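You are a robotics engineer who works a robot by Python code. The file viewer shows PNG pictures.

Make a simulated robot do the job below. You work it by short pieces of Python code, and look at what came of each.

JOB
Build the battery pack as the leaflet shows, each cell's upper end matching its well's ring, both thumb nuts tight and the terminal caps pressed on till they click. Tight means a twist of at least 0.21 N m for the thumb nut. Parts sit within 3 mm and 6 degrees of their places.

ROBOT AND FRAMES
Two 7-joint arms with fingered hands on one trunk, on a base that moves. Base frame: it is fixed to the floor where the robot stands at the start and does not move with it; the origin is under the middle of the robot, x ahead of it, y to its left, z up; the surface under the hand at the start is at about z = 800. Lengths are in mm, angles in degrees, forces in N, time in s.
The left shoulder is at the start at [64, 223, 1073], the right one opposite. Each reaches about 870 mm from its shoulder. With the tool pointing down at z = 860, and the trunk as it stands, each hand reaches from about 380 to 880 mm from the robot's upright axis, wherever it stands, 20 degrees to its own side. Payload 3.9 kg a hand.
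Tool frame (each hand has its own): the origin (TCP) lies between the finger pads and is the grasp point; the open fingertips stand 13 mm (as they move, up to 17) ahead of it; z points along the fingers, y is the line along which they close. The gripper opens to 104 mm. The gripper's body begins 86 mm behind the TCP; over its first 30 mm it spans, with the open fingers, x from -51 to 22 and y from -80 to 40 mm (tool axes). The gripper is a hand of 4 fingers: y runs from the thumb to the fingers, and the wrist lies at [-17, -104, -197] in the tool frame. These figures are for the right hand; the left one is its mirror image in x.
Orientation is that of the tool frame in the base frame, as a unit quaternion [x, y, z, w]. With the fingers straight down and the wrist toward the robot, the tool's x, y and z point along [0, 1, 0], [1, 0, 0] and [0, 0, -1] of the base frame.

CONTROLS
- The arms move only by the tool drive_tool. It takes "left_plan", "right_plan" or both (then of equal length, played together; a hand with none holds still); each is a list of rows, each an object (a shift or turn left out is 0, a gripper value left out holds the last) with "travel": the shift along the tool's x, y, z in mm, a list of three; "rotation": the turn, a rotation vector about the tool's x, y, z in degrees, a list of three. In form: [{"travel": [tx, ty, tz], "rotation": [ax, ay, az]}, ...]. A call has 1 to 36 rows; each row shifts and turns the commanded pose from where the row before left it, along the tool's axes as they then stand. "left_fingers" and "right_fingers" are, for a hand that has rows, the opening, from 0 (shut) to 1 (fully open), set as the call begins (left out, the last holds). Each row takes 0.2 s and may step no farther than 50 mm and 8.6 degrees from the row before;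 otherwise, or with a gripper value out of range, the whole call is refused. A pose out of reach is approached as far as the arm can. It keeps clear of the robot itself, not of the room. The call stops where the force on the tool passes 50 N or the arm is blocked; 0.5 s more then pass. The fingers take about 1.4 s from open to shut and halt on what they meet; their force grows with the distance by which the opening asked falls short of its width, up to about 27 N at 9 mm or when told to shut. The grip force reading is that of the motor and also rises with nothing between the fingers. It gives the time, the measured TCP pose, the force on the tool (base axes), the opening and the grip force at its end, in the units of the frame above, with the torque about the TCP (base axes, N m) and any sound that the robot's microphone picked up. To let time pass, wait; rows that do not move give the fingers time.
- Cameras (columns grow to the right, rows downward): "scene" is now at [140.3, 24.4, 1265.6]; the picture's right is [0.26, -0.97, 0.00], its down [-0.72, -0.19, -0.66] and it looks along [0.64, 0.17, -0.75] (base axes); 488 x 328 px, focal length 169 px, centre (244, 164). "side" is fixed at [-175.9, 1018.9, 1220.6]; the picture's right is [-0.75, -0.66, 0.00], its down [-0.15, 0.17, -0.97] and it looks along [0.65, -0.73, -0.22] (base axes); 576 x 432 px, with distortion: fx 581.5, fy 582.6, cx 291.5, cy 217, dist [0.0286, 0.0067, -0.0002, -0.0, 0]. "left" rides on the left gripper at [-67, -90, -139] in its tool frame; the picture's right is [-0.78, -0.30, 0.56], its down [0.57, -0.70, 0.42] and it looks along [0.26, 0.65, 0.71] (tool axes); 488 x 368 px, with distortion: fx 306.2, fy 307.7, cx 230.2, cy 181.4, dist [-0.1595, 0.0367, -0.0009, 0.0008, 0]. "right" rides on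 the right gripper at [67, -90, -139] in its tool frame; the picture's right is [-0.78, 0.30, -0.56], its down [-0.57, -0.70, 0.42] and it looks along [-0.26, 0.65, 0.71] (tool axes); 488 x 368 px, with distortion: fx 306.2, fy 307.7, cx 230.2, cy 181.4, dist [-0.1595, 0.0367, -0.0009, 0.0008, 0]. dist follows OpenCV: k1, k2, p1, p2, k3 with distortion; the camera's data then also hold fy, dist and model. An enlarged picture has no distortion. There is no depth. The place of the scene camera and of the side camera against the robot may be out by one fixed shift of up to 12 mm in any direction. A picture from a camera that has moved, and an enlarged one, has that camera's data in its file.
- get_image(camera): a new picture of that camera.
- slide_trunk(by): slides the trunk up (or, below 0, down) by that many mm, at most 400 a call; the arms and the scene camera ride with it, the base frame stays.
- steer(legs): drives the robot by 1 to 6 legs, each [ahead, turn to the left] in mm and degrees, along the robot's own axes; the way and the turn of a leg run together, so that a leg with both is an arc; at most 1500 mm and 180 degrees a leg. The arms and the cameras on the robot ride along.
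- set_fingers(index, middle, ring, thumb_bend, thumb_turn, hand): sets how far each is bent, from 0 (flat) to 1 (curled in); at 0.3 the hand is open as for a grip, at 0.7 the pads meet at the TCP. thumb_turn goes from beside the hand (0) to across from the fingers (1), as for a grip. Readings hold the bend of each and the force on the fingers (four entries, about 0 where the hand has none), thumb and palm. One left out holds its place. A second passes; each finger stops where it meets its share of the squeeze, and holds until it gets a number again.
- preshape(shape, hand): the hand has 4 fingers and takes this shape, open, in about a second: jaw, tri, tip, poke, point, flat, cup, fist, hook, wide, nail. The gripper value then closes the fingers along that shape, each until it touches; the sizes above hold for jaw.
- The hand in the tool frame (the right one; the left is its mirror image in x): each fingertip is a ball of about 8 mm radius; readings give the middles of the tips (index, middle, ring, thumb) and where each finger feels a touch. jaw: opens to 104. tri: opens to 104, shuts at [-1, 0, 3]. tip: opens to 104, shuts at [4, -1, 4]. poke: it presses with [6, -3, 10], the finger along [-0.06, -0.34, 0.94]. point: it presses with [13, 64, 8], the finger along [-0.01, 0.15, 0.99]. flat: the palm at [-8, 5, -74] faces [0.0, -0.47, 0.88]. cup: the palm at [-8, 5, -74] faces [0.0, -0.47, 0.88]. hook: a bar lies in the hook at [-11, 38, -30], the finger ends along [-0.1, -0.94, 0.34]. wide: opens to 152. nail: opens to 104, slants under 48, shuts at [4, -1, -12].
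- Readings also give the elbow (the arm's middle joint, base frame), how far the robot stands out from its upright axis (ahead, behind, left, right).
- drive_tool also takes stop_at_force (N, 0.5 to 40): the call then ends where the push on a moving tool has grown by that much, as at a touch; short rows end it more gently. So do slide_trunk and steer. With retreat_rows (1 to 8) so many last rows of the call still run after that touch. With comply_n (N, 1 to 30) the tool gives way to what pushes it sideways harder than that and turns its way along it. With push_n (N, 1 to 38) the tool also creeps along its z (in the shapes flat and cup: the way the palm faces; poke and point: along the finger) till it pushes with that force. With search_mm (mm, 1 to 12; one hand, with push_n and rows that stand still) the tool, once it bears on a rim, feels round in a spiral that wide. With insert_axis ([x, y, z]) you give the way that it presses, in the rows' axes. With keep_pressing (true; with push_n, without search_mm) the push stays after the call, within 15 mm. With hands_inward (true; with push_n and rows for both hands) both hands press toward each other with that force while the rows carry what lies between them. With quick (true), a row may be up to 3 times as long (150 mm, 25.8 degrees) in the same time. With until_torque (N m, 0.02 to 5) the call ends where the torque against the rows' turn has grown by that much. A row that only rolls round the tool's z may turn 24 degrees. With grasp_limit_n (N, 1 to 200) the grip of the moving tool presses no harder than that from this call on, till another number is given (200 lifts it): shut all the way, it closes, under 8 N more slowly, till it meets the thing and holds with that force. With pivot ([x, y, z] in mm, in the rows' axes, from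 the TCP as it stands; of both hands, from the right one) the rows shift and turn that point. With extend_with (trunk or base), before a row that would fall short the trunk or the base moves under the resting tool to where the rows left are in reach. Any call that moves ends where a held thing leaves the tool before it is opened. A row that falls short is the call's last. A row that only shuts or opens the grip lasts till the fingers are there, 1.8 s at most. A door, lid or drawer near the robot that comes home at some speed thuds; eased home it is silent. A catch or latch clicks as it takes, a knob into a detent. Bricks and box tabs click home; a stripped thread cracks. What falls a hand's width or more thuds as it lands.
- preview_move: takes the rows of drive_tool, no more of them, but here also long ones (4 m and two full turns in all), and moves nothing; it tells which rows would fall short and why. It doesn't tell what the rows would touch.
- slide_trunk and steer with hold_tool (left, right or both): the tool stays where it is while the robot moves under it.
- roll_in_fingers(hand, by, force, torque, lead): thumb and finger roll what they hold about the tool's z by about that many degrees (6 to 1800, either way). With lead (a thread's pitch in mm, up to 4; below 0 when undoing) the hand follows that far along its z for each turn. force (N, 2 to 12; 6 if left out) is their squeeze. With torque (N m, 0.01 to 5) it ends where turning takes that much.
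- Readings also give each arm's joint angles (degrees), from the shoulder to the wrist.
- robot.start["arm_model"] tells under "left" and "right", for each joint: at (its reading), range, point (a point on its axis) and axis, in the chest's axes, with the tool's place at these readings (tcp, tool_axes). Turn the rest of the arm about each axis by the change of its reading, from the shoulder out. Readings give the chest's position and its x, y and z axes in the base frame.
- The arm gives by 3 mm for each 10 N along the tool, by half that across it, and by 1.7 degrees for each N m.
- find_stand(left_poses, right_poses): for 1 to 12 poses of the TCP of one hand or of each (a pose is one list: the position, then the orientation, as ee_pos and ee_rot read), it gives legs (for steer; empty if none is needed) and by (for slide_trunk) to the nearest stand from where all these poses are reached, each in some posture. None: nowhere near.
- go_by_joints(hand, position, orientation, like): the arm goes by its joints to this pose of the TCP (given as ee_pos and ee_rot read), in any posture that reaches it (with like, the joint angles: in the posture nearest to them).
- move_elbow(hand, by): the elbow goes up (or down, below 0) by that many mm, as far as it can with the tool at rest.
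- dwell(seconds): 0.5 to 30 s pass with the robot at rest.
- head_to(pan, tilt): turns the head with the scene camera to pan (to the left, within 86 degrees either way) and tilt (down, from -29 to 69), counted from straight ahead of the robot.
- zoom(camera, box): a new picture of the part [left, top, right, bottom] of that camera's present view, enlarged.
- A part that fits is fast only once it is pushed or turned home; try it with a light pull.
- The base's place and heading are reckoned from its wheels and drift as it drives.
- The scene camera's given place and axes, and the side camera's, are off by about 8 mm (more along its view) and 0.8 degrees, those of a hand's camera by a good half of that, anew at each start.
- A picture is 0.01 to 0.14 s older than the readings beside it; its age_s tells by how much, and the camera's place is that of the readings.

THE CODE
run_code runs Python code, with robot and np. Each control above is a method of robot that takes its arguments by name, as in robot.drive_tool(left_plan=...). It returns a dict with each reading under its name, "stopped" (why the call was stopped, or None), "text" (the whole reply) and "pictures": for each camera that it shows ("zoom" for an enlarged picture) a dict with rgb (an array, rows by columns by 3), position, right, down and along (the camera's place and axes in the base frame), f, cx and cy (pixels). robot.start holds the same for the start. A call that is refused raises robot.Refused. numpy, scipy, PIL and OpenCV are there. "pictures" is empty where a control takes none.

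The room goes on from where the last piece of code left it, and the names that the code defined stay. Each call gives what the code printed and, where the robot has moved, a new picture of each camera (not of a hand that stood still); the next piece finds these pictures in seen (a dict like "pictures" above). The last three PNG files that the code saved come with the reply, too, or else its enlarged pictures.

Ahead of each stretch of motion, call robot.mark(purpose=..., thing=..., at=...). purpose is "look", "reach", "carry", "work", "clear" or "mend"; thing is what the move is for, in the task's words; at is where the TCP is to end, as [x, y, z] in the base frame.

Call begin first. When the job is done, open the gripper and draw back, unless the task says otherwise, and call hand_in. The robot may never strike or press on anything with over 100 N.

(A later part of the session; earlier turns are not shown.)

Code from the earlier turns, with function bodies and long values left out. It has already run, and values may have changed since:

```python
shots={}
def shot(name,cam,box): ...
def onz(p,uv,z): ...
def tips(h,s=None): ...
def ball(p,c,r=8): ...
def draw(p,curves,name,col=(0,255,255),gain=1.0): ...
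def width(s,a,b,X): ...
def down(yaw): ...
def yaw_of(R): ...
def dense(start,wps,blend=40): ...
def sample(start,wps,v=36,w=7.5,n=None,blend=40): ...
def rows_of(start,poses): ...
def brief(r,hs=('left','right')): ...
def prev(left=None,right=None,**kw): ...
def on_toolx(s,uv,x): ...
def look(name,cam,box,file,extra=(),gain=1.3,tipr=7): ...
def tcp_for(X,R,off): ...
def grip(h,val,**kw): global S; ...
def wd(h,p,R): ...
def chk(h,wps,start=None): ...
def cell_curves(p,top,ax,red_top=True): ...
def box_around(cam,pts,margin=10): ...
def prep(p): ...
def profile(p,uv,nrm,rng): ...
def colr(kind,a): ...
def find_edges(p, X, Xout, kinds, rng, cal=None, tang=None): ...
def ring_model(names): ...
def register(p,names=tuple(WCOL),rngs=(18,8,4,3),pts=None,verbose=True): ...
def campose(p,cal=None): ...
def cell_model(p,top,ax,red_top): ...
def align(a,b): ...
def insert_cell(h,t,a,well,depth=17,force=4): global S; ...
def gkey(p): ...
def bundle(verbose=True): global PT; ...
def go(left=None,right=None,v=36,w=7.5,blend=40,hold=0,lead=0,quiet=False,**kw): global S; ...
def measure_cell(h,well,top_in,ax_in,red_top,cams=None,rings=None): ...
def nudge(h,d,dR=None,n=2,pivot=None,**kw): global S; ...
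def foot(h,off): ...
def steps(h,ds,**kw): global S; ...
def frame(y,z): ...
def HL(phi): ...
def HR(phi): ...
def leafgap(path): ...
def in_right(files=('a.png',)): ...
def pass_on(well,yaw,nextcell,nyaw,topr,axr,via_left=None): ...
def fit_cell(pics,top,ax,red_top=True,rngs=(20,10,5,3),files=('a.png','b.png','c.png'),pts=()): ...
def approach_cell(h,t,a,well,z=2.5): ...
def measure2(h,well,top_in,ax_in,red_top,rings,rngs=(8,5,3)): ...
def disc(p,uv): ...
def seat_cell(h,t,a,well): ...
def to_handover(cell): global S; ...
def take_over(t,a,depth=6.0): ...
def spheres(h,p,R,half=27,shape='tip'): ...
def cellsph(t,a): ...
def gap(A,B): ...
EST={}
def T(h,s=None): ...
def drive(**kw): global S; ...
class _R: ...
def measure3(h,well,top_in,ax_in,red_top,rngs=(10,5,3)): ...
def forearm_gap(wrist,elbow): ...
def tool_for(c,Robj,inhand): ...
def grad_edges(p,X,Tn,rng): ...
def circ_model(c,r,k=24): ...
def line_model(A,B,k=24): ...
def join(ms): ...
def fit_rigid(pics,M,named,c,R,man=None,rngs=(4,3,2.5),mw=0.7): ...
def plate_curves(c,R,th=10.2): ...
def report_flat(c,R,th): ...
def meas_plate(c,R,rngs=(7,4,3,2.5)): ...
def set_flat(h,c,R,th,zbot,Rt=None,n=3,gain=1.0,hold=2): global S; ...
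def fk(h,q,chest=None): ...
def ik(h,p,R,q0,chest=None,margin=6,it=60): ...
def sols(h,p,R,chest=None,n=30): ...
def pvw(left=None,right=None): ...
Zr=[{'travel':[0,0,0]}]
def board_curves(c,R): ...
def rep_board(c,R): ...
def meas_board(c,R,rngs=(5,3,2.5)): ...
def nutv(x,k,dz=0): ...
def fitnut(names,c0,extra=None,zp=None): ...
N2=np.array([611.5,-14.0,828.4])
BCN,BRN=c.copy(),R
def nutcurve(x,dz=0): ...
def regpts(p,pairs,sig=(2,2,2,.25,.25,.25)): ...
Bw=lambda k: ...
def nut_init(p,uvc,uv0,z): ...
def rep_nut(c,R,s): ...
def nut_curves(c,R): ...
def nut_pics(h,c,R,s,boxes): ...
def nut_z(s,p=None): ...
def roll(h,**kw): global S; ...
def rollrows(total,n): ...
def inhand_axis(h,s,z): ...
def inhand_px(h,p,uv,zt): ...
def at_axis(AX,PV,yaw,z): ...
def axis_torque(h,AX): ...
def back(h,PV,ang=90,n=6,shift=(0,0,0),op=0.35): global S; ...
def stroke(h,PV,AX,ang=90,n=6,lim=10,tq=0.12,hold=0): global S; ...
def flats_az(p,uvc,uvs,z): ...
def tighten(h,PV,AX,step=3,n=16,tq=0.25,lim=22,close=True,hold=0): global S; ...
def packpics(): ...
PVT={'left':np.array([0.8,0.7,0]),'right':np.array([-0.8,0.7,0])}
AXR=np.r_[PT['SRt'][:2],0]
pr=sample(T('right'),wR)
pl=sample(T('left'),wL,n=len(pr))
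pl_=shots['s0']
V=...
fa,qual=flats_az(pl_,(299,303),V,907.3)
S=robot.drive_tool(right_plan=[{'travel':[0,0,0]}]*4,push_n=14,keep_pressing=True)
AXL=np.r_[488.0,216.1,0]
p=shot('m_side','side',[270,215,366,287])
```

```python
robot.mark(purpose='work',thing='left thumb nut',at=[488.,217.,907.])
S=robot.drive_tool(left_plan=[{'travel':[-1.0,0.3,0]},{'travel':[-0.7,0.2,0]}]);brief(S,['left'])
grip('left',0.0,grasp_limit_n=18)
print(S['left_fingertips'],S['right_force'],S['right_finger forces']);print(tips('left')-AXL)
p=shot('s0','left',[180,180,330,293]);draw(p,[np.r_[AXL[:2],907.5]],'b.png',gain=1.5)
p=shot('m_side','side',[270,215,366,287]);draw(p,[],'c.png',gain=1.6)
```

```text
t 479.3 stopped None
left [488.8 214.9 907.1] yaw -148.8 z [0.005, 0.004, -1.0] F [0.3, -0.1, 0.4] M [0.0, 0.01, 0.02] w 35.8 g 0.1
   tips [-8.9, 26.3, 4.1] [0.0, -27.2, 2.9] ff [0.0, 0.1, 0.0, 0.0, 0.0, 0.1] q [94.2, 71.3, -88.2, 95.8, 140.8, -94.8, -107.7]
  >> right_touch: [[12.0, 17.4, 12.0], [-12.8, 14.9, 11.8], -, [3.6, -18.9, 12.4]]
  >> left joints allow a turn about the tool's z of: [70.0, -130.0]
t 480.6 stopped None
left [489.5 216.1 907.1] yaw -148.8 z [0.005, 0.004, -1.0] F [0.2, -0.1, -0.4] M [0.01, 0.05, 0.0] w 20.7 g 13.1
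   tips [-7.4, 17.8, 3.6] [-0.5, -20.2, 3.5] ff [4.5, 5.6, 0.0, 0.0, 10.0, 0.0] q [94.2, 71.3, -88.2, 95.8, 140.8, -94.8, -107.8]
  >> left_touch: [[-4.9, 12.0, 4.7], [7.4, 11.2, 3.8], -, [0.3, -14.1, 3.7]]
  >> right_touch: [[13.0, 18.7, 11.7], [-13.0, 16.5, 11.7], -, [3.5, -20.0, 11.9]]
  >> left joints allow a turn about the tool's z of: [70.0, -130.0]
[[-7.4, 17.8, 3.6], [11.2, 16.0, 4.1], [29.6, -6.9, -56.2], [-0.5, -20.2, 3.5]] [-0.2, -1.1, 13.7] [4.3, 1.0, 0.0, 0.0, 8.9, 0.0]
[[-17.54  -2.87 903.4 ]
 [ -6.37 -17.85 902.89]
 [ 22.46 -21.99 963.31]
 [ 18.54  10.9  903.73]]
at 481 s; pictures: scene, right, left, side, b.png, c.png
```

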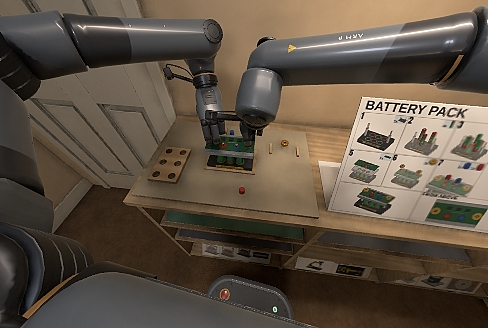

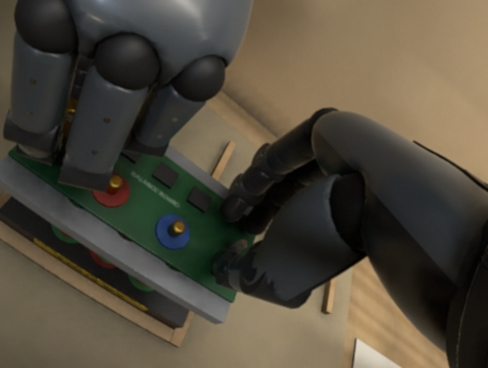

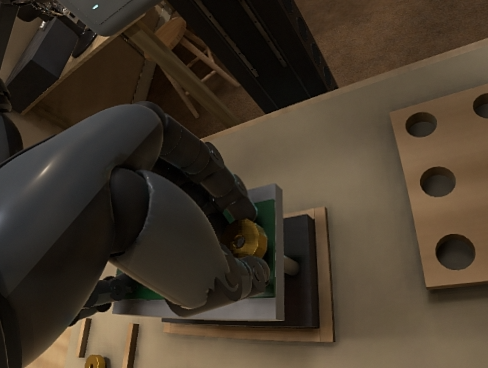

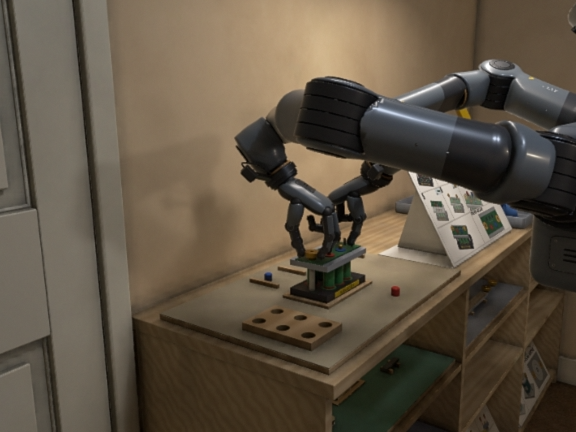

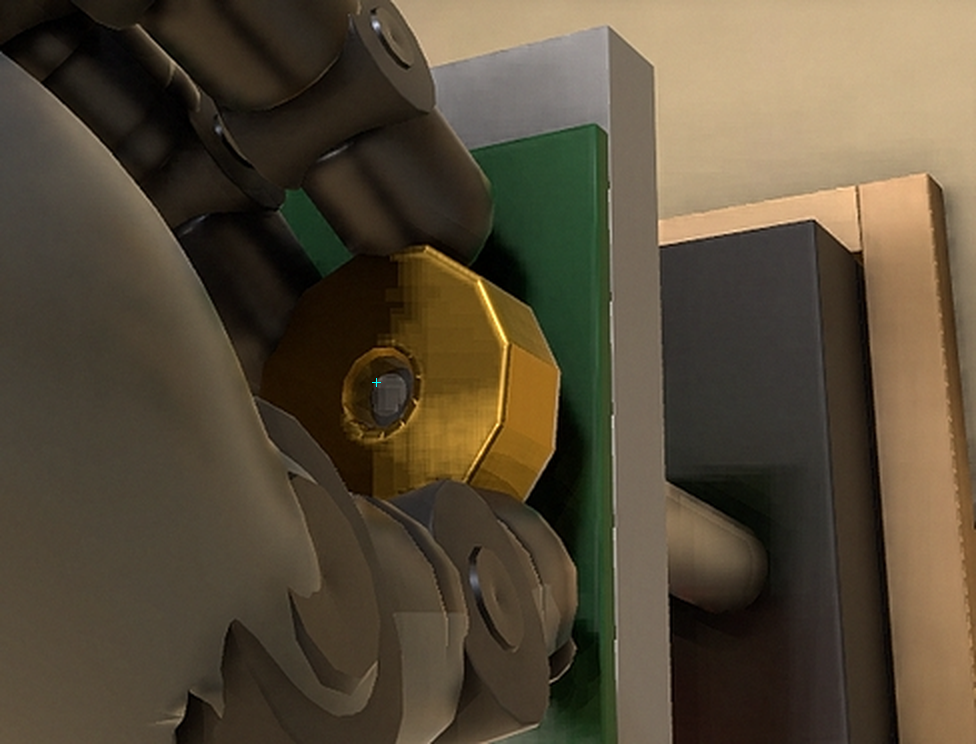

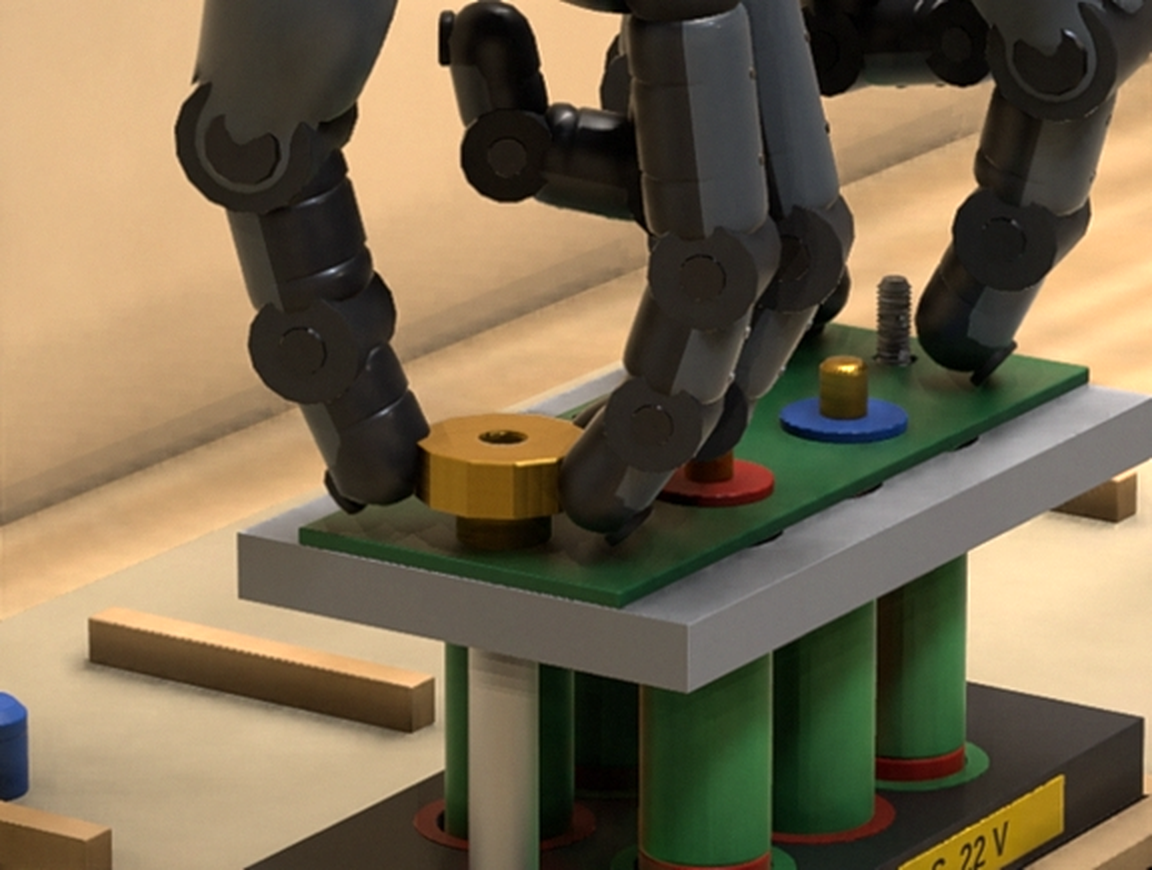

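```python
def tstep(h,AX,ang,n,tq=0.3,hold=2):
    global S
    y0=yaw_of(T(h)[1])
    S=robot.drive_tool(**{h+'_plan':[{'rotation':[0,0,ang/n]}]*n+[{'travel':[0,0,0]}]*hold},pivot=[float(x) for x in PVT[h]],until_torque=tq)
    o='left' if h=='right' else 'right'
    print('t',S['t'],S['stopped'],'yaw',round(yaw_of(T(h)[1]),1),'Mz',round(axis_torque(h,AX),3),'F',S[h+'_force'],'M',S[h+'_ft_torque'],'g',S[h+'_gripper_force'],'w',S[h+'_gripper_width'],'ff',S[h+'_finger forces'])
    print('    tips',[S[h+'_fingertips'][i] for i in (0,1,3)],'touch',S.get(h+'_touch'),'| other F',S[o+'_force'],'M',S[o+'_ft_torque'],'w',S[o+'_gripper_width'])
    for l in S['text'].split('\n'):
        if any(k in l for k in ('sound','heard','mean','crack','click')): print('   >>',l)
tstep('left',AXL,10,5,tq=0.28)
p=shot('s1','left',[180,180,330,293]);draw(p,[np.r_[AXL[:2],907.5]],'b.png',gain=1.5)
p=shot('m_side','side',[270,215,366,287]);draw(p,[],'c.png',gain=1.6)
```

```text
t 482.6 None yaw -158.6 Mz 0.197 F [2.3, -2.6, -0.4] M [0.02, 0.01, 0.2] g 18.0 w 18.6 ff [8.2, 11.8, 0.1, 0.0, 18.1, 0.0]
    tips [[-7.4, 17.8, 3.6], [10.8, 14.3, 3.6], [-1.6, -20.6, 2.7]] touch [[-5.7, 12.1, 4.0], [7.9, 9.4, 4.4], None, [-0.2, -14.4, 3.4]] | other F [-0.3, 1.5, 14.1] M [0.08, 0.07, 0.01] w 24.7
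   >> left_mean force: [1.22, -2.77, 0.22]
   >> right_mean force: [0.26, 0.71, 13.91]
at 483 s; pictures: scene, left, side, b.png, c.png
```

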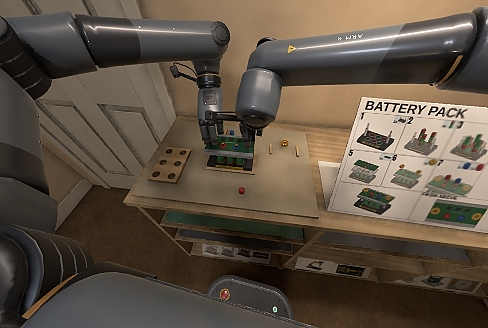

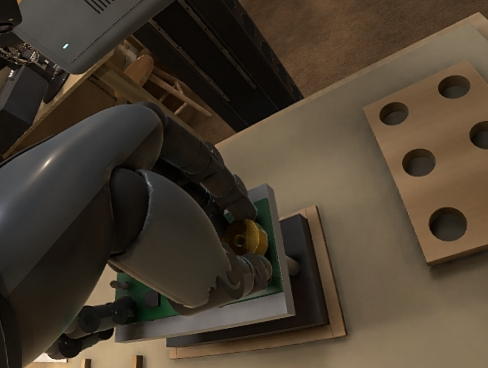

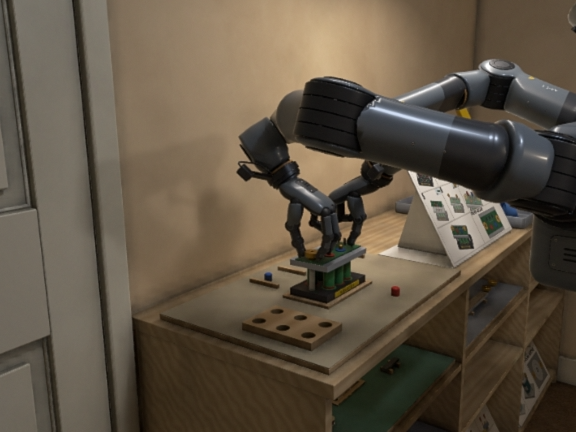

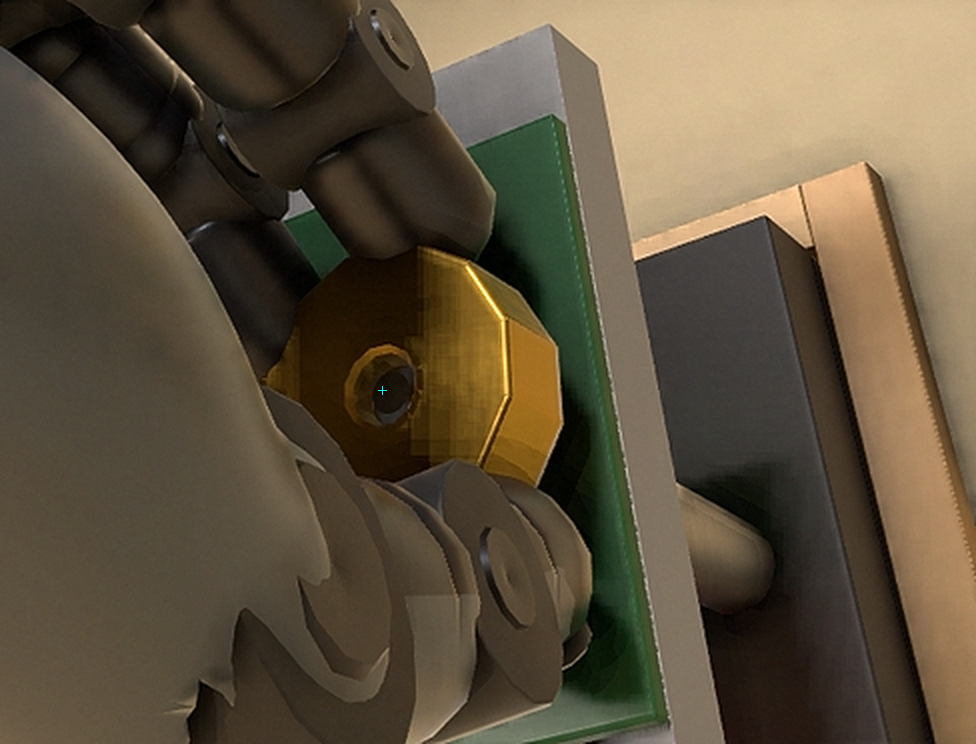

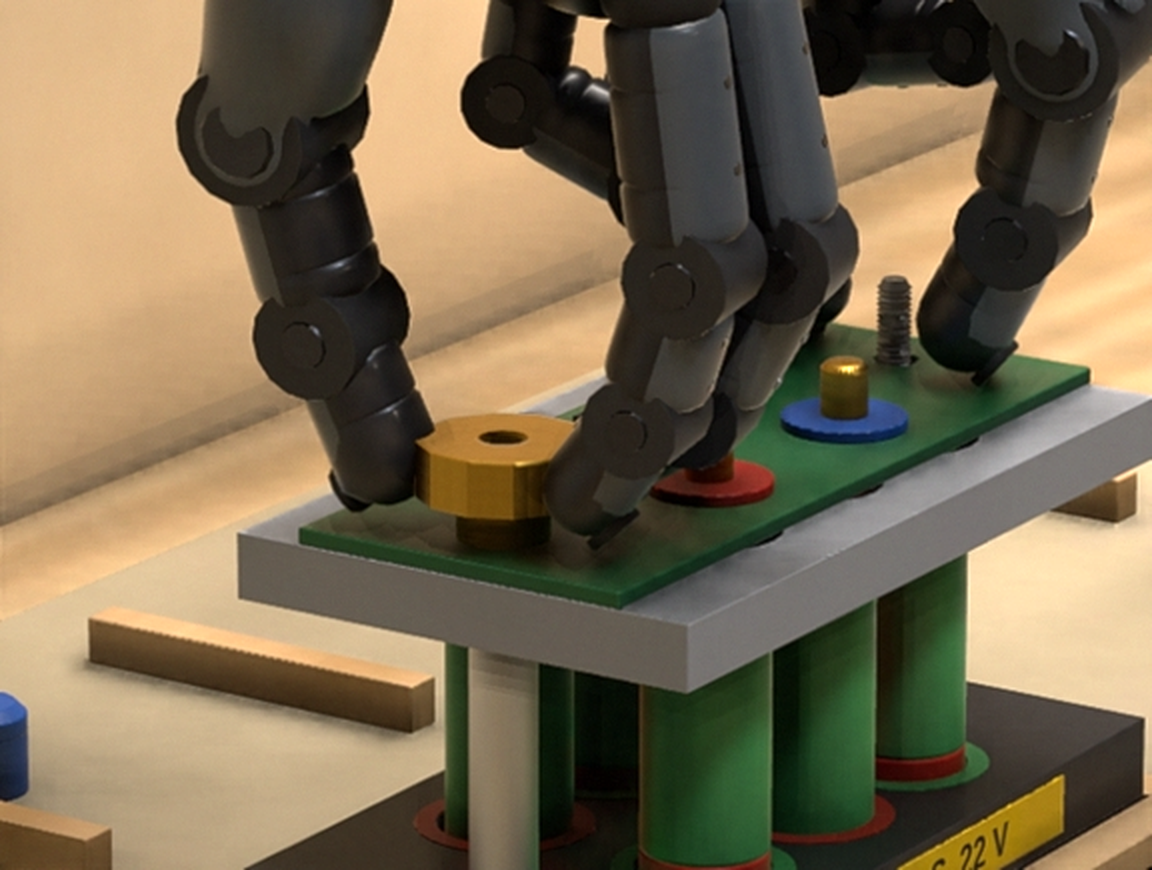

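```python
tstep('left',AXL,4,2,tq=0.14)
p=shot('m_side2','side',[270,215,366,287])
if axis_torque('left',AXL)<0.27 and not S['stopped']:
    tstep('left',AXL,3,2,tq=0.12)
p=shot('s1','left',[180,180,330,293]);draw(p,[np.r_[AXL[:2],907.5]],'b.png',gain=1.5)
p=shot('m_side3','side',[270,215,366,287]);draw(p,[],'c.png',gain=1.6)
```

```text
t 484.0 None yaw -162.5 Mz 0.227 F [1.3, -2.1, 0.4] M [-0.07, 0.0, 0.23] g 18.3 w 18.5 ff [8.5, 13.9, 0.0, 0.1, 19.3, 0.0]
    tips [[-7.4, 17.8, 3.6], [10.8, 14.3, 3.6], [-2.3, -19.2, 3.6]] touch [[-6.4, 12.1, 4.3], [8.1, 11.4, 3.2], None, [0.1, -13.9, 2.9]] | other F [-0.4, 0.5, 13.2] M [0.09, 0.09, 0.03] w 24.7
   >> left_mean force: [1.47, -2.64, 0.31]
   >> right_mean force: [0.02, 0.51, 13.82]
t 484.9 None yaw -165.5 Mz 0.138 F [1.9, -4.9, 0.5] M [-0.03, 0.03, 0.14] g 17.5 w 18.0 ff [9.4, 9.1, 0.0, 0.0, 14.9, 0.0]
    tips [[-7.4, 17.8, 3.6], [10.5, 13.4, 3.8], [5.2, -17.5, 1.6]] touch [[-7.0, 11.8, 4.2], [7.2, 10.5, 2.6], None, [3.6, -12.8, 2.7]] | other F [0.2, 0.8, 14.2] M [0.05, 0.04, 0.03] w 24.8
   >> left_mean force: [0.92, -4.96, -0.22]
   >> right_mean force: [0.13, 1.01, 13.92]
at 485 s; pictures: scene, left, side, b.png, c.png
```

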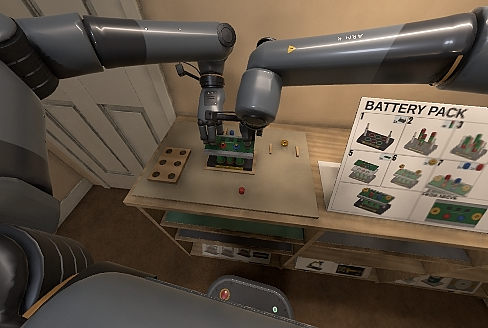

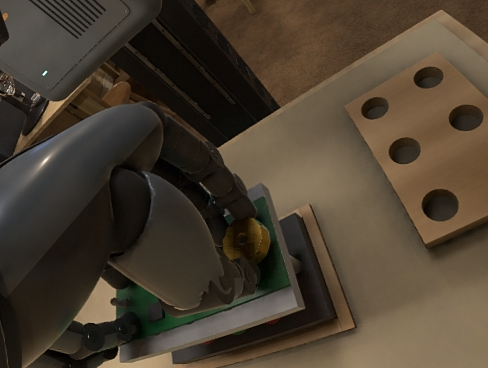

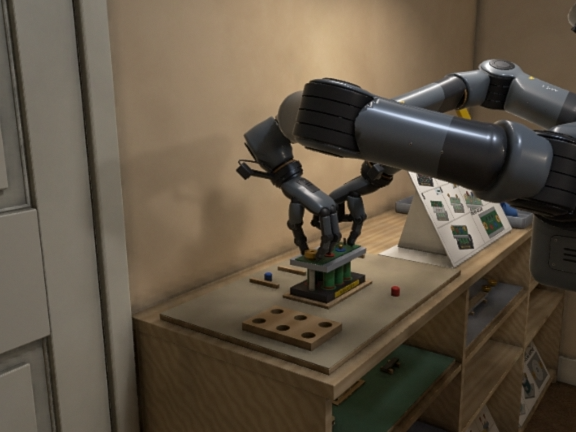

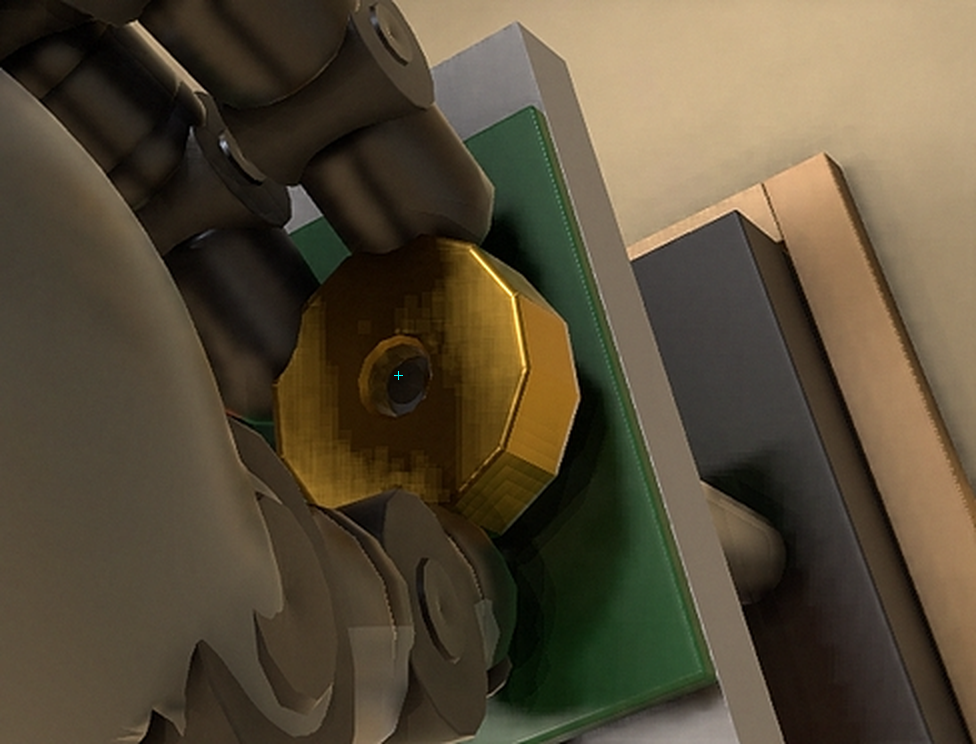

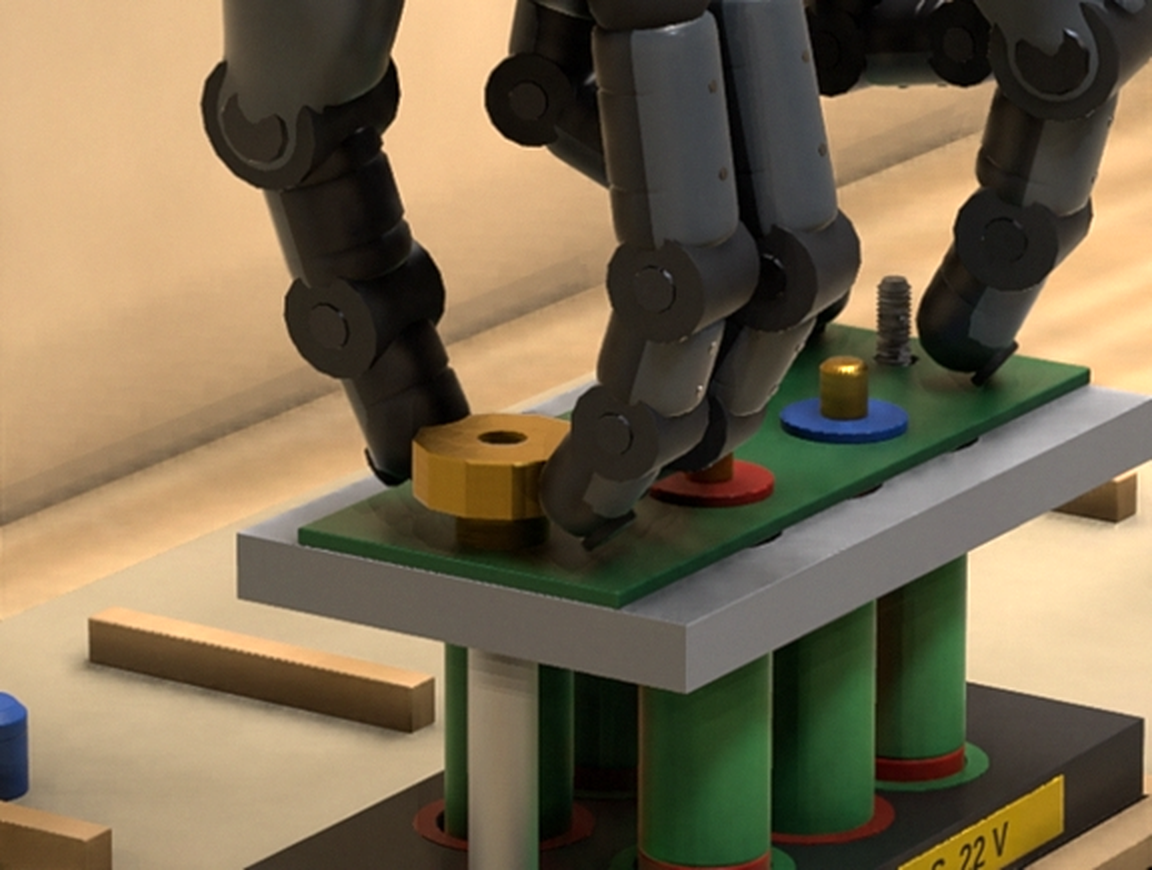

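```python
S=robot.drive_tool(left_plan=[{'travel':[0,0,0]}]+[{'rotation':[0,0,-a]} for a in (5,8,7)],left_fingers=0.32,pivot=[float(x) for x in PVT['left']]);brief(S,['left'])
p=shot('s0','left',[180,180,330,293]);draw(p,[np.r_[AXL[:2],907.5]],'a.png',gain=1.5)
print(inhand_axis('left','SLt',907.5))
S=robot.drive_tool(left_plan=[{'travel':[0,0,0]}]*4,left_fingers=0.0,grasp_limit_n=27);brief(S,['left']);print(S['left_fingertips'],S['right_force'])
p=shot('s1','left',[180,180,330,293]);draw(p,[np.r_[AXL[:2],907.5]],'b.png',gain=1.5)
p=shot('t0','side',[270,215,366,287]);draw(p,[],'c.png',gain=1.6)
```

```text
t 487.4 stopped None
left [487.7 218.4 907.4] yaw -145.8 z [0.003, 0.001, -1.0] F [0.0, -0.1, -0.6] M [-0.01, -0.02, 0.0] w 34.7 g 0.0
   tips [-8.6, 24.8, 3.7] [0.1, -26.3, 3.3] ff [0.0, 0.0, 0.0, 0.0, 0.0, 0.1] q [93.0, 72.3, -86.9, 96.1, 140.9, -93.8, -105.5]
  >> right_touch: [[12.0, 19.5, 11.8], [-13.7, 17.8, 11.8], -, [4.8, -19.6, 11.2]]
  >> left joints allow a turn about the tool's z of: [70.0, -130.0]
[ 2.13  0.5  -0.1 ]
t 489.1 stopped None
left [487.4 218.6 907.4] yaw -146.1 z [0.002, -0.001, -1.0] F [-0.8, 0.0, 0.1] M [-0.01, 0.02, -0.02] w 17.5 g 19.0
   tips [-8.0, 15.2, 4.0] [0.1, -18.6, 3.0] ff [10.2, 8.4, 0.0, 0.1, 16.8, 0.0] q [93.0, 72.2, -87.0, 96.1, 141.0, -93.9, -105.7]
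  >> left_touch: [[-4.8, 12.0, 4.6], [8.9, 11.0, 4.7], -, [-0.2, -13.9, 3.5]]
  >> right_touch: [[12.0, 19.6, 12.2], [-13.8, 17.8, 11.5], -, [4.3, -20.8, 11.6]]
  >> left joints allow a turn about the tool's z of: [70.0, -130.0]
[[-8.0, 15.2, 4.0], [9.9, 16.1, 3.5], [30.1, -6.6, -61.3], [0.1, -18.6, 3.0]] [0.8, 0.2, 13.5]
at 489 s; pictures: scene, left, side, a.png, b.png, c.png
```

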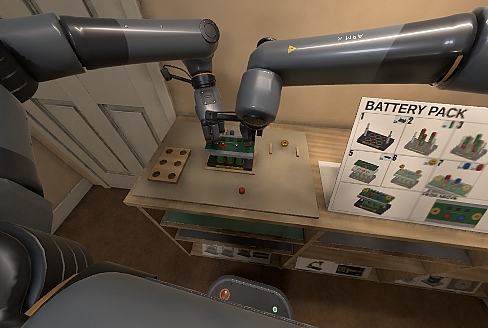

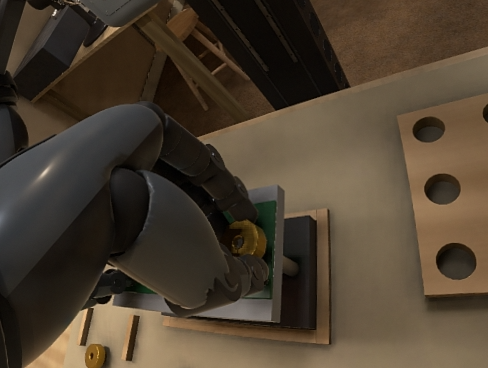

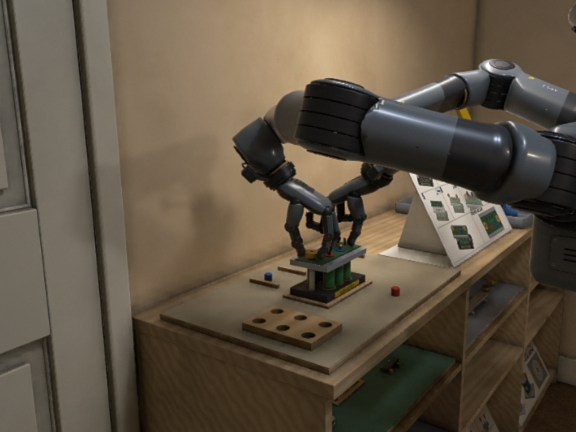

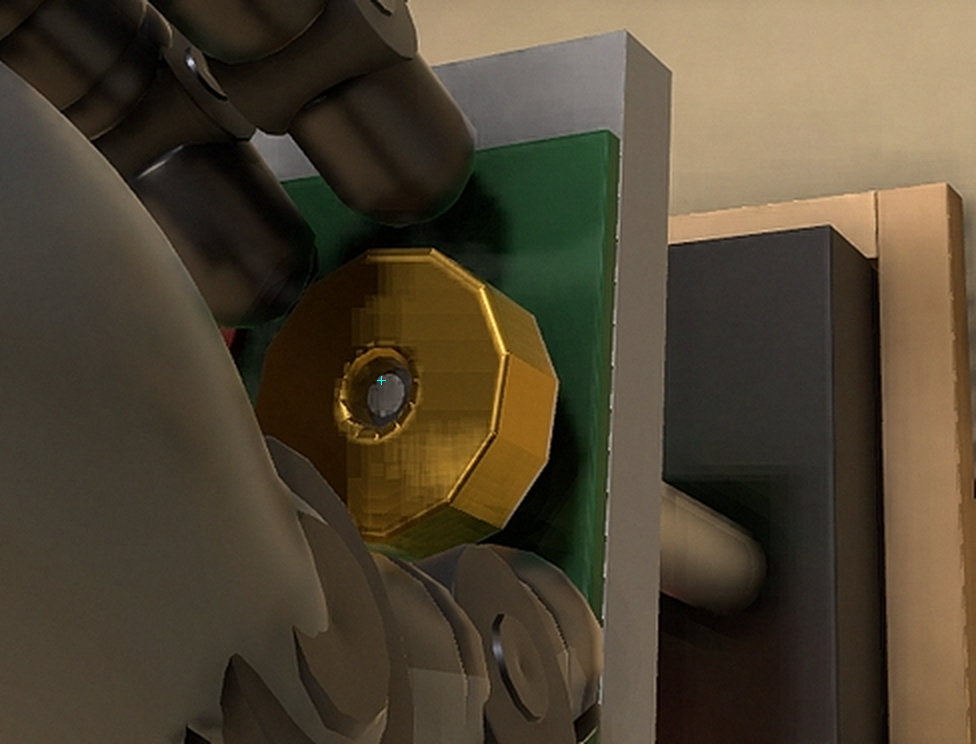

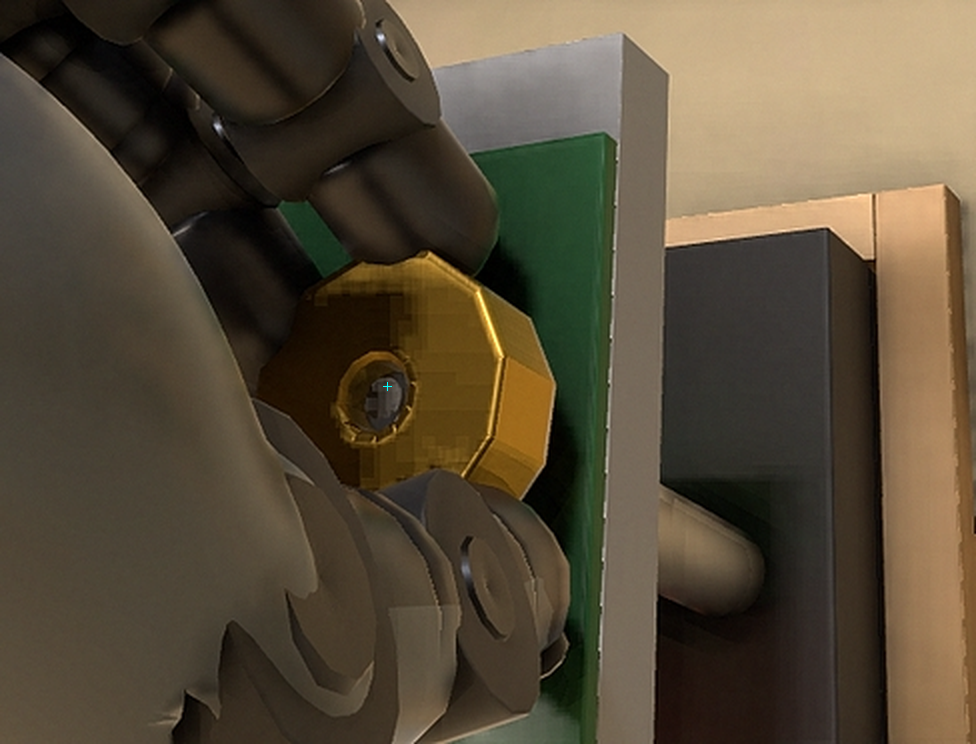

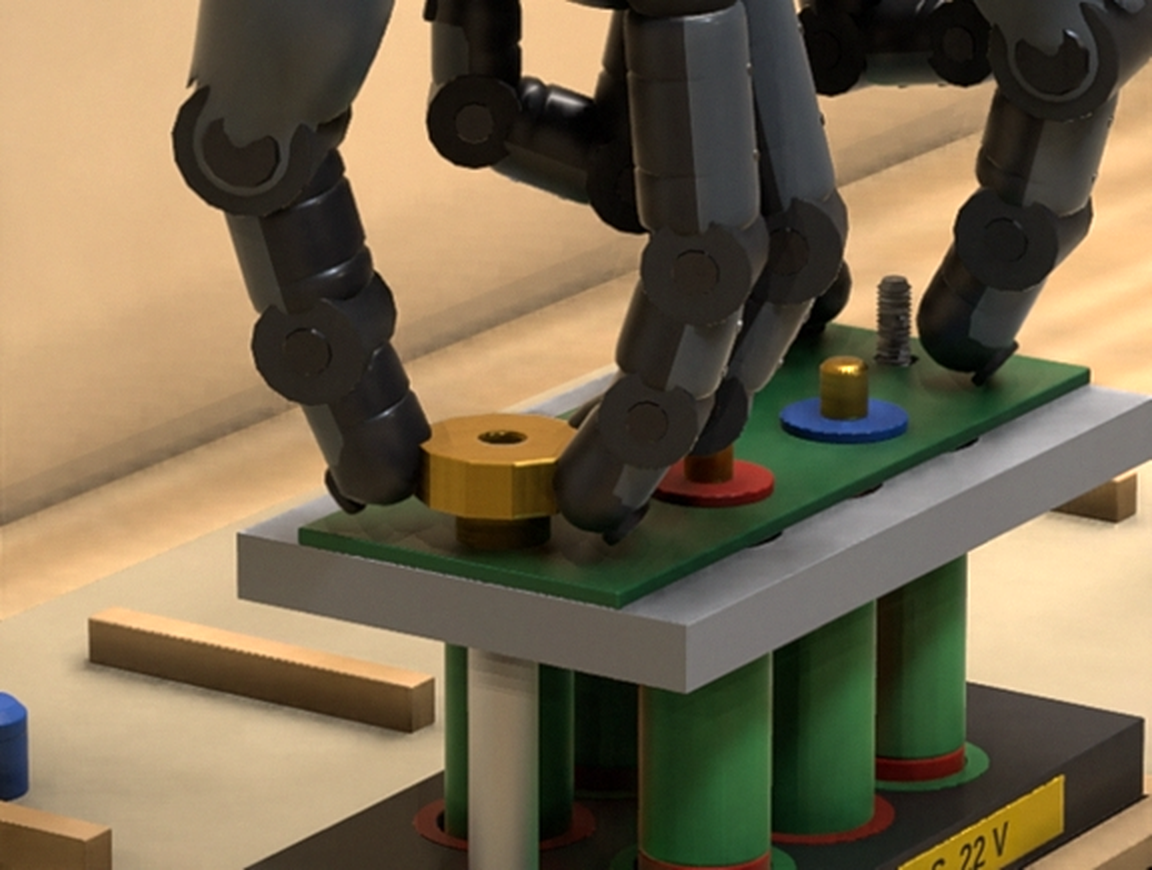

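```python
S=robot.drive_tool(left_plan=[{'travel':[0,0,0]}]*5);print(S['left_gripper_force'],S['left_finger forces'],S['left_force'],S['left_ft_torque'],S['left_fingertips'])
tstep('left',AXL,9,5,tq=0.30)
for i in range(3):
    if axis_torque('left',AXL)>=0.275 or S['stopped'] or abs(S['left_fingertips'][3][0])>4.5: break
    m0=axis_torque('left',AXL)
    tstep('left',AXL,2.5,2,tq=0.12)
    if axis_torque('left',AXL)<m0-0.04: break
p=shot('s1','left',[180,180,330,293]);draw(p,[np.r_[AXL[:2],907.5]],'b.png',gain=1.5)
p=shot('t1','side',[270,215,366,287]);draw(p,[],'c.png',gain=1.6)
```

```text
18.9 [10.4, 9.1, 0.0, 0.0, 17.7, 0.0] [-1.6, 0.5, -0.9] [-0.02, 0.04, -0.02] [[-8.0, 15.2, 4.0], [9.9, 16.1, 3.5], [30.4, -4.5, -63.7], [1.3, -19.3, 1.8]]
t 492.1 None yaw -154.6 Mz 0.137 F [1.5, -2.2, 1.3] M [-0.02, 0.05, 0.14] g 27.4 w 16.8 ff [13.7, 14.7, 0.1, 0.0, 25.1, 0.0]
    tips [[-8.0, 15.2, 4.0], [10.7, 15.6, 2.4], [-1.6, -19.0, 2.3]] touch [[-5.9, 11.3, 3.3], [8.4, 10.8, 3.0], None, [-1.1, -14.0, 2.0]] | other F [0.1, 0.7, 14.8] M [0.09, 0.07, 0.03] w 24.8
   >> left_mean force: [1.59, -2.93, 0.67]
   >> right_mean force: [0.18, 0.49, 14.04]
t 493.0 None yaw -157.0 Mz 0.18 F [-0.5, -1.7, 3.1] M [-0.01, 0.04, 0.18] g 26.9 w 16.8 ff [15.1, 14.7, 0.0, 0.0, 25.4, 0.0]
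    tips [[-8.0, 15.2, 4.0], [10.7, 15.6, 2.4], [-2.3, -18.8, 2.2]] touch [[-6.1, 12.2, 4.2], [8.0, 10.8, 3.3], None, [-1.4, -12.6, 2.1]] | other F [-0.3, 0.1, 13.7] M [0.04, 0.05, -0.02] w 24.8
   >> left_mean force: [-0.89, -1.27, 3.3]
   >> right_mean force: [0.61, -0.07, 13.36]
t 494.4 None yaw -159.1 Mz 0.25 F [0.3, 1.1, 1.7] M [-0.01, 0.03, 0.25] g 26.7 w 16.6 ff [14.9, 16.1, 0.1, 0.0, 27.4, 0.0]
    tips [[-8.0, 15.2, 4.0], [10.7, 15.6, 2.4], [-2.3, -18.8, 2.2]] touch [[-6.3, 12.7, 3.5], [8.0, 11.2, 2.0], None, [-1.4, -12.3, 2.3]] | other F [0.8, -0.2, 13.9] M [0.07, 0.05, -0.02] w 24.8
   >> left_mean force: [-0.28, -0.04, 1.65]
   >> right_mean force: [0.59, -0.3, 13.87]
t 495.3 None yaw -161.8 Mz 0.341 F [0.8, 2.4, 0.3] M [-0.01, 0.04, 0.34] g 27.2 w 16.3 ff [15.3, 16.0, 0.1, 0.1, 29.1, 0.1]
    tips [[-7.5, 17.1, 4.7], [10.7, 15.6, 2.4], [-1.2, -19.2, 1.3]] touch [[-7.1, 11.6, 4.0], [7.8, 11.6, 2.4], None, [0.2, -14.5, 1.8]] | other F [-0.1, -1.7, 14.1] M [0.08, 0.06, -0.01] w 24.8
   >> left_mean force: [0.22, 2.76, 1.16]
   >> right_mean force: [0.35, -0.88, 14.49]
at 495 s; pictures: scene, left, side, b.png, c.png
```

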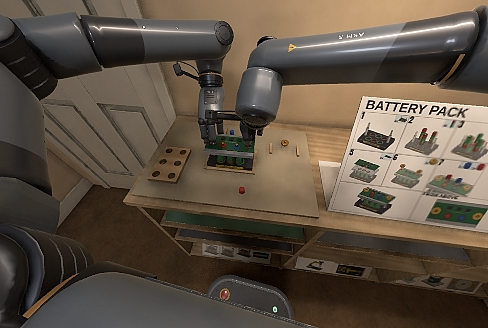

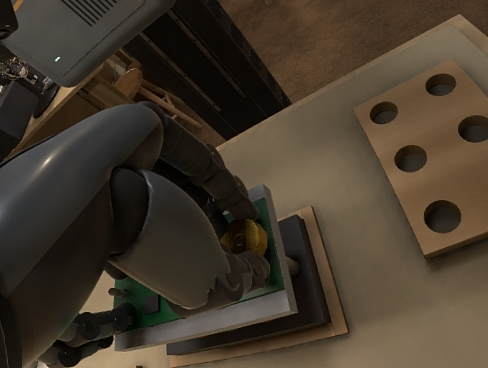

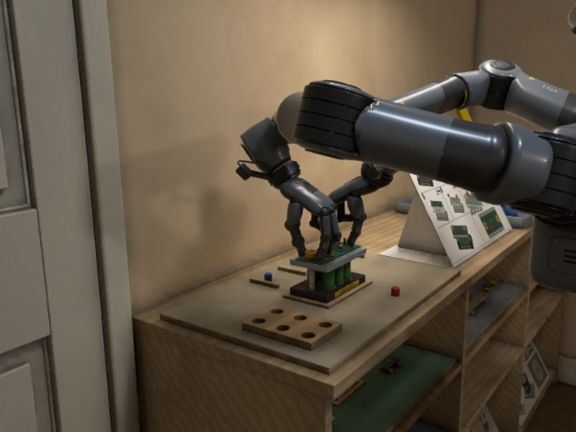

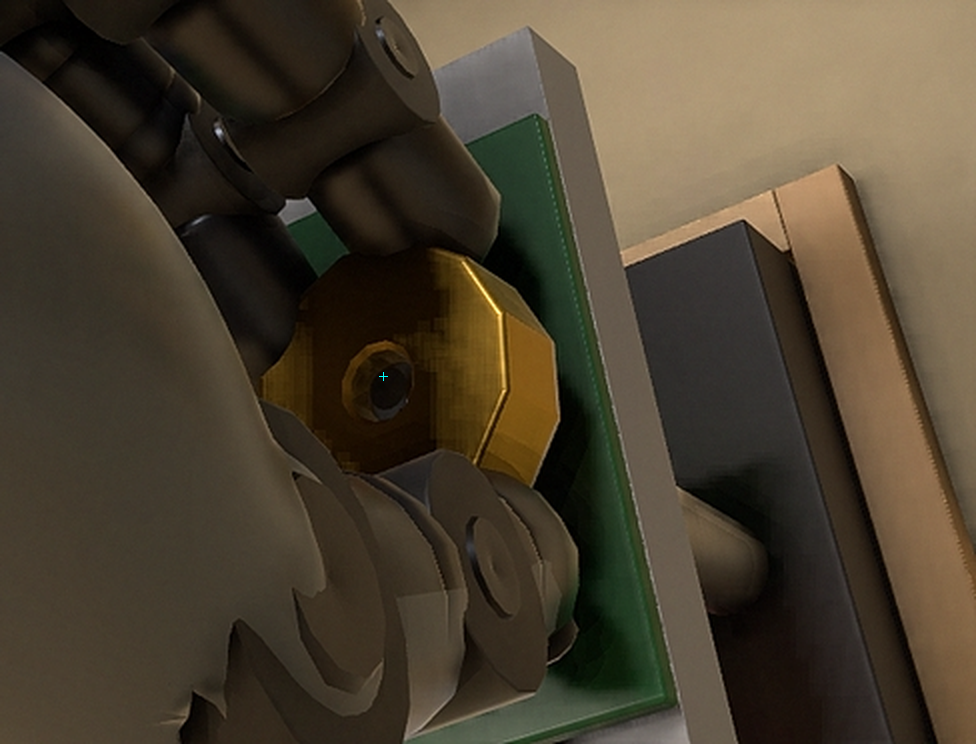

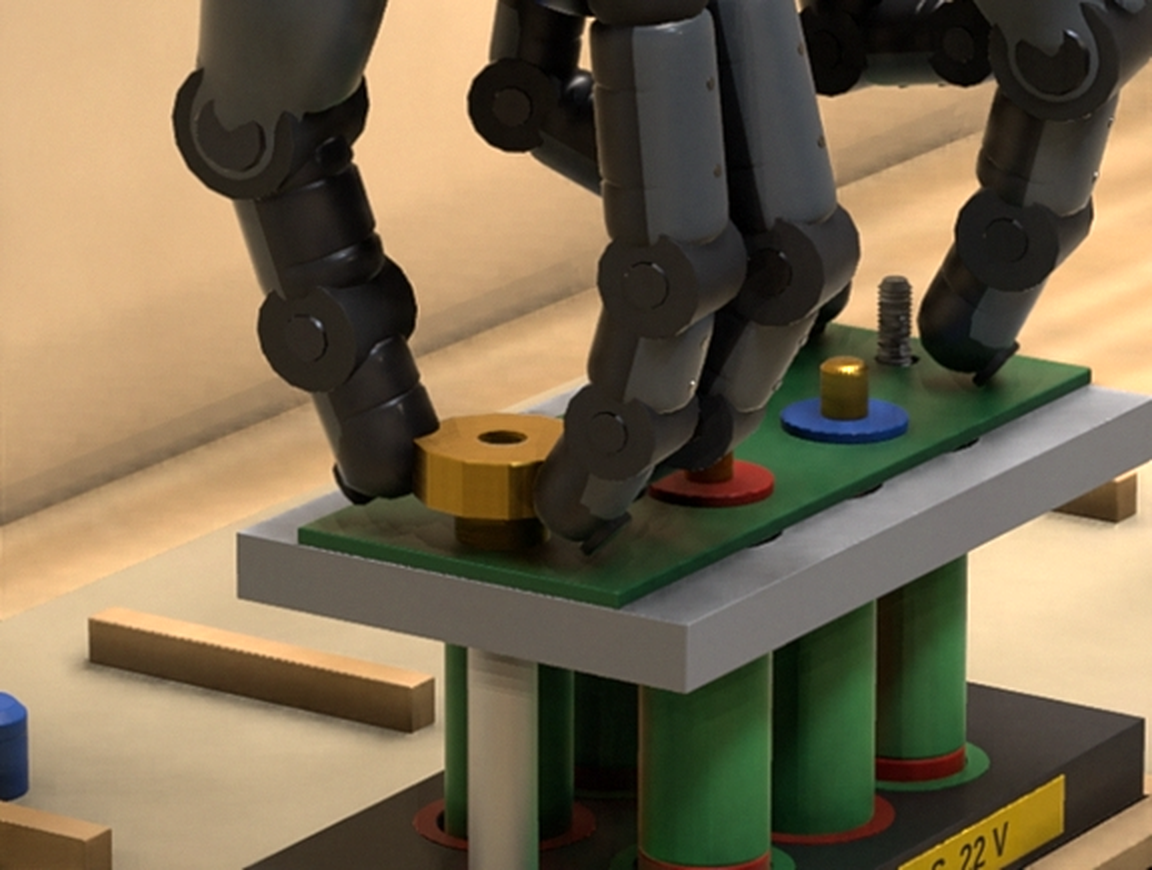

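```python
print([l for l in S['text'].split('\n') if not l.startswith(('left','right'))])
PT3=np.array([-0.8,-0.3,3.8])
Rn=down(-10.3);pN=tcp_for(N2-[0,0,4.2],Rn,PT3);print(pN)
pR=T('right')[0];pL=T('left')[0]
wR=[(pR+[0,0,35],down(8),15),(np.array([570,25,945.]),down(-4),40),(pN+[0,0,65],Rn,20),(pN+[0,0,26],Rn)]
WAITL=(np.array([490,335,965.]),down(-150))
wL=[(pL+[0,0,38],down(-156),18),WAITL]
pr=sample(T('right'),wR,v=28);pl=sample(T('left'),wL,n=len(pr));print(len(pr),leafgap(pr+[(pN,Rn)]))
print(robot.preview_move(left_plan=rows_of(T('left'),pl),right_plan=rows_of(T('right'),pr))['text'])
pvw(left=wL+[WAITL]*8,right=wR+[(pN,Rn),(pN+[0,0,110],Rn),at_axis(AXR,PVT['right'],40,935),at_axis(AXR,PVT['right'],40,909),at_axis(AXR,PVT['right'],-50,909),at_axis(AXR,PVT['right'],40,909)])
print([int(gap(spheres('left',*WAITL,half=27,shape='tri'),spheres('right',*at_axis(AXR,PVT['right'],y,909),half=24,shape='tri'))) for y in (40,0,-30,-50)],[int(wd('right',*at_axis(AXR,PVT['right'],y,909))) for y in (40,0,-50)],leafgap([at_axis(AXR,PVT['right'],40,909)]))
```

```text
['t: 495.3', 'trunk travel left (down, up): [-524.0, 416.0]', 'robot x, y, heading: [-1.1, 1.7, 0.1]', 'stands out: [653.0, 235.0, 483.0, 317.0]', 'chest position: [-0.5, 0.6, 1069.6]', 'chest axes: [[1.0, 0.0002, 0.0014], [-0.0002, 1.0, 0.0], [-0.0014, 0.0, 1.0]]', 'head pan, tilt: [13.9, 49.9]']
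[611.94 -13.27 828.  ]
11 [231, 230, 212, 192, 174, 161, 145, 134, 130, 133, 133, 134]
every row is in reach
left fingertips at the last pose, as now bent (base frame): [[472.0, 335.0, 958.0], [483.0, 320.0, 960.0], [510.0, 313.0, 1027.0], [507.0, 347.0, 961.0]]
right fingertips at the last pose, as now bent (base frame): [[632.0, -10.0, 841.0], [629.0, -29.0, 842.0], [600.0, -43.0, 901.0], [595.0, -11.0, 844.0]]
every row is in reach
left fingertips at the last pose, as now bent (base frame): [[472.0, 335.0, 958.0], [483.0, 320.0, 960.0], [510.0, 313.0, 1027.0], [507.0, 347.0, 961.0]]
right fingertips at the last pose, as now bent (base frame): [[508.0, 114.0, 897.0], [522.0, 100.0, 897.0], [514.0, 68.0, 956.0], [486.0, 85.0, 899.0]]
[154, 100, 49, 36] [440, 451, 529] [190]
at 495 s; pictures: scene, side
```

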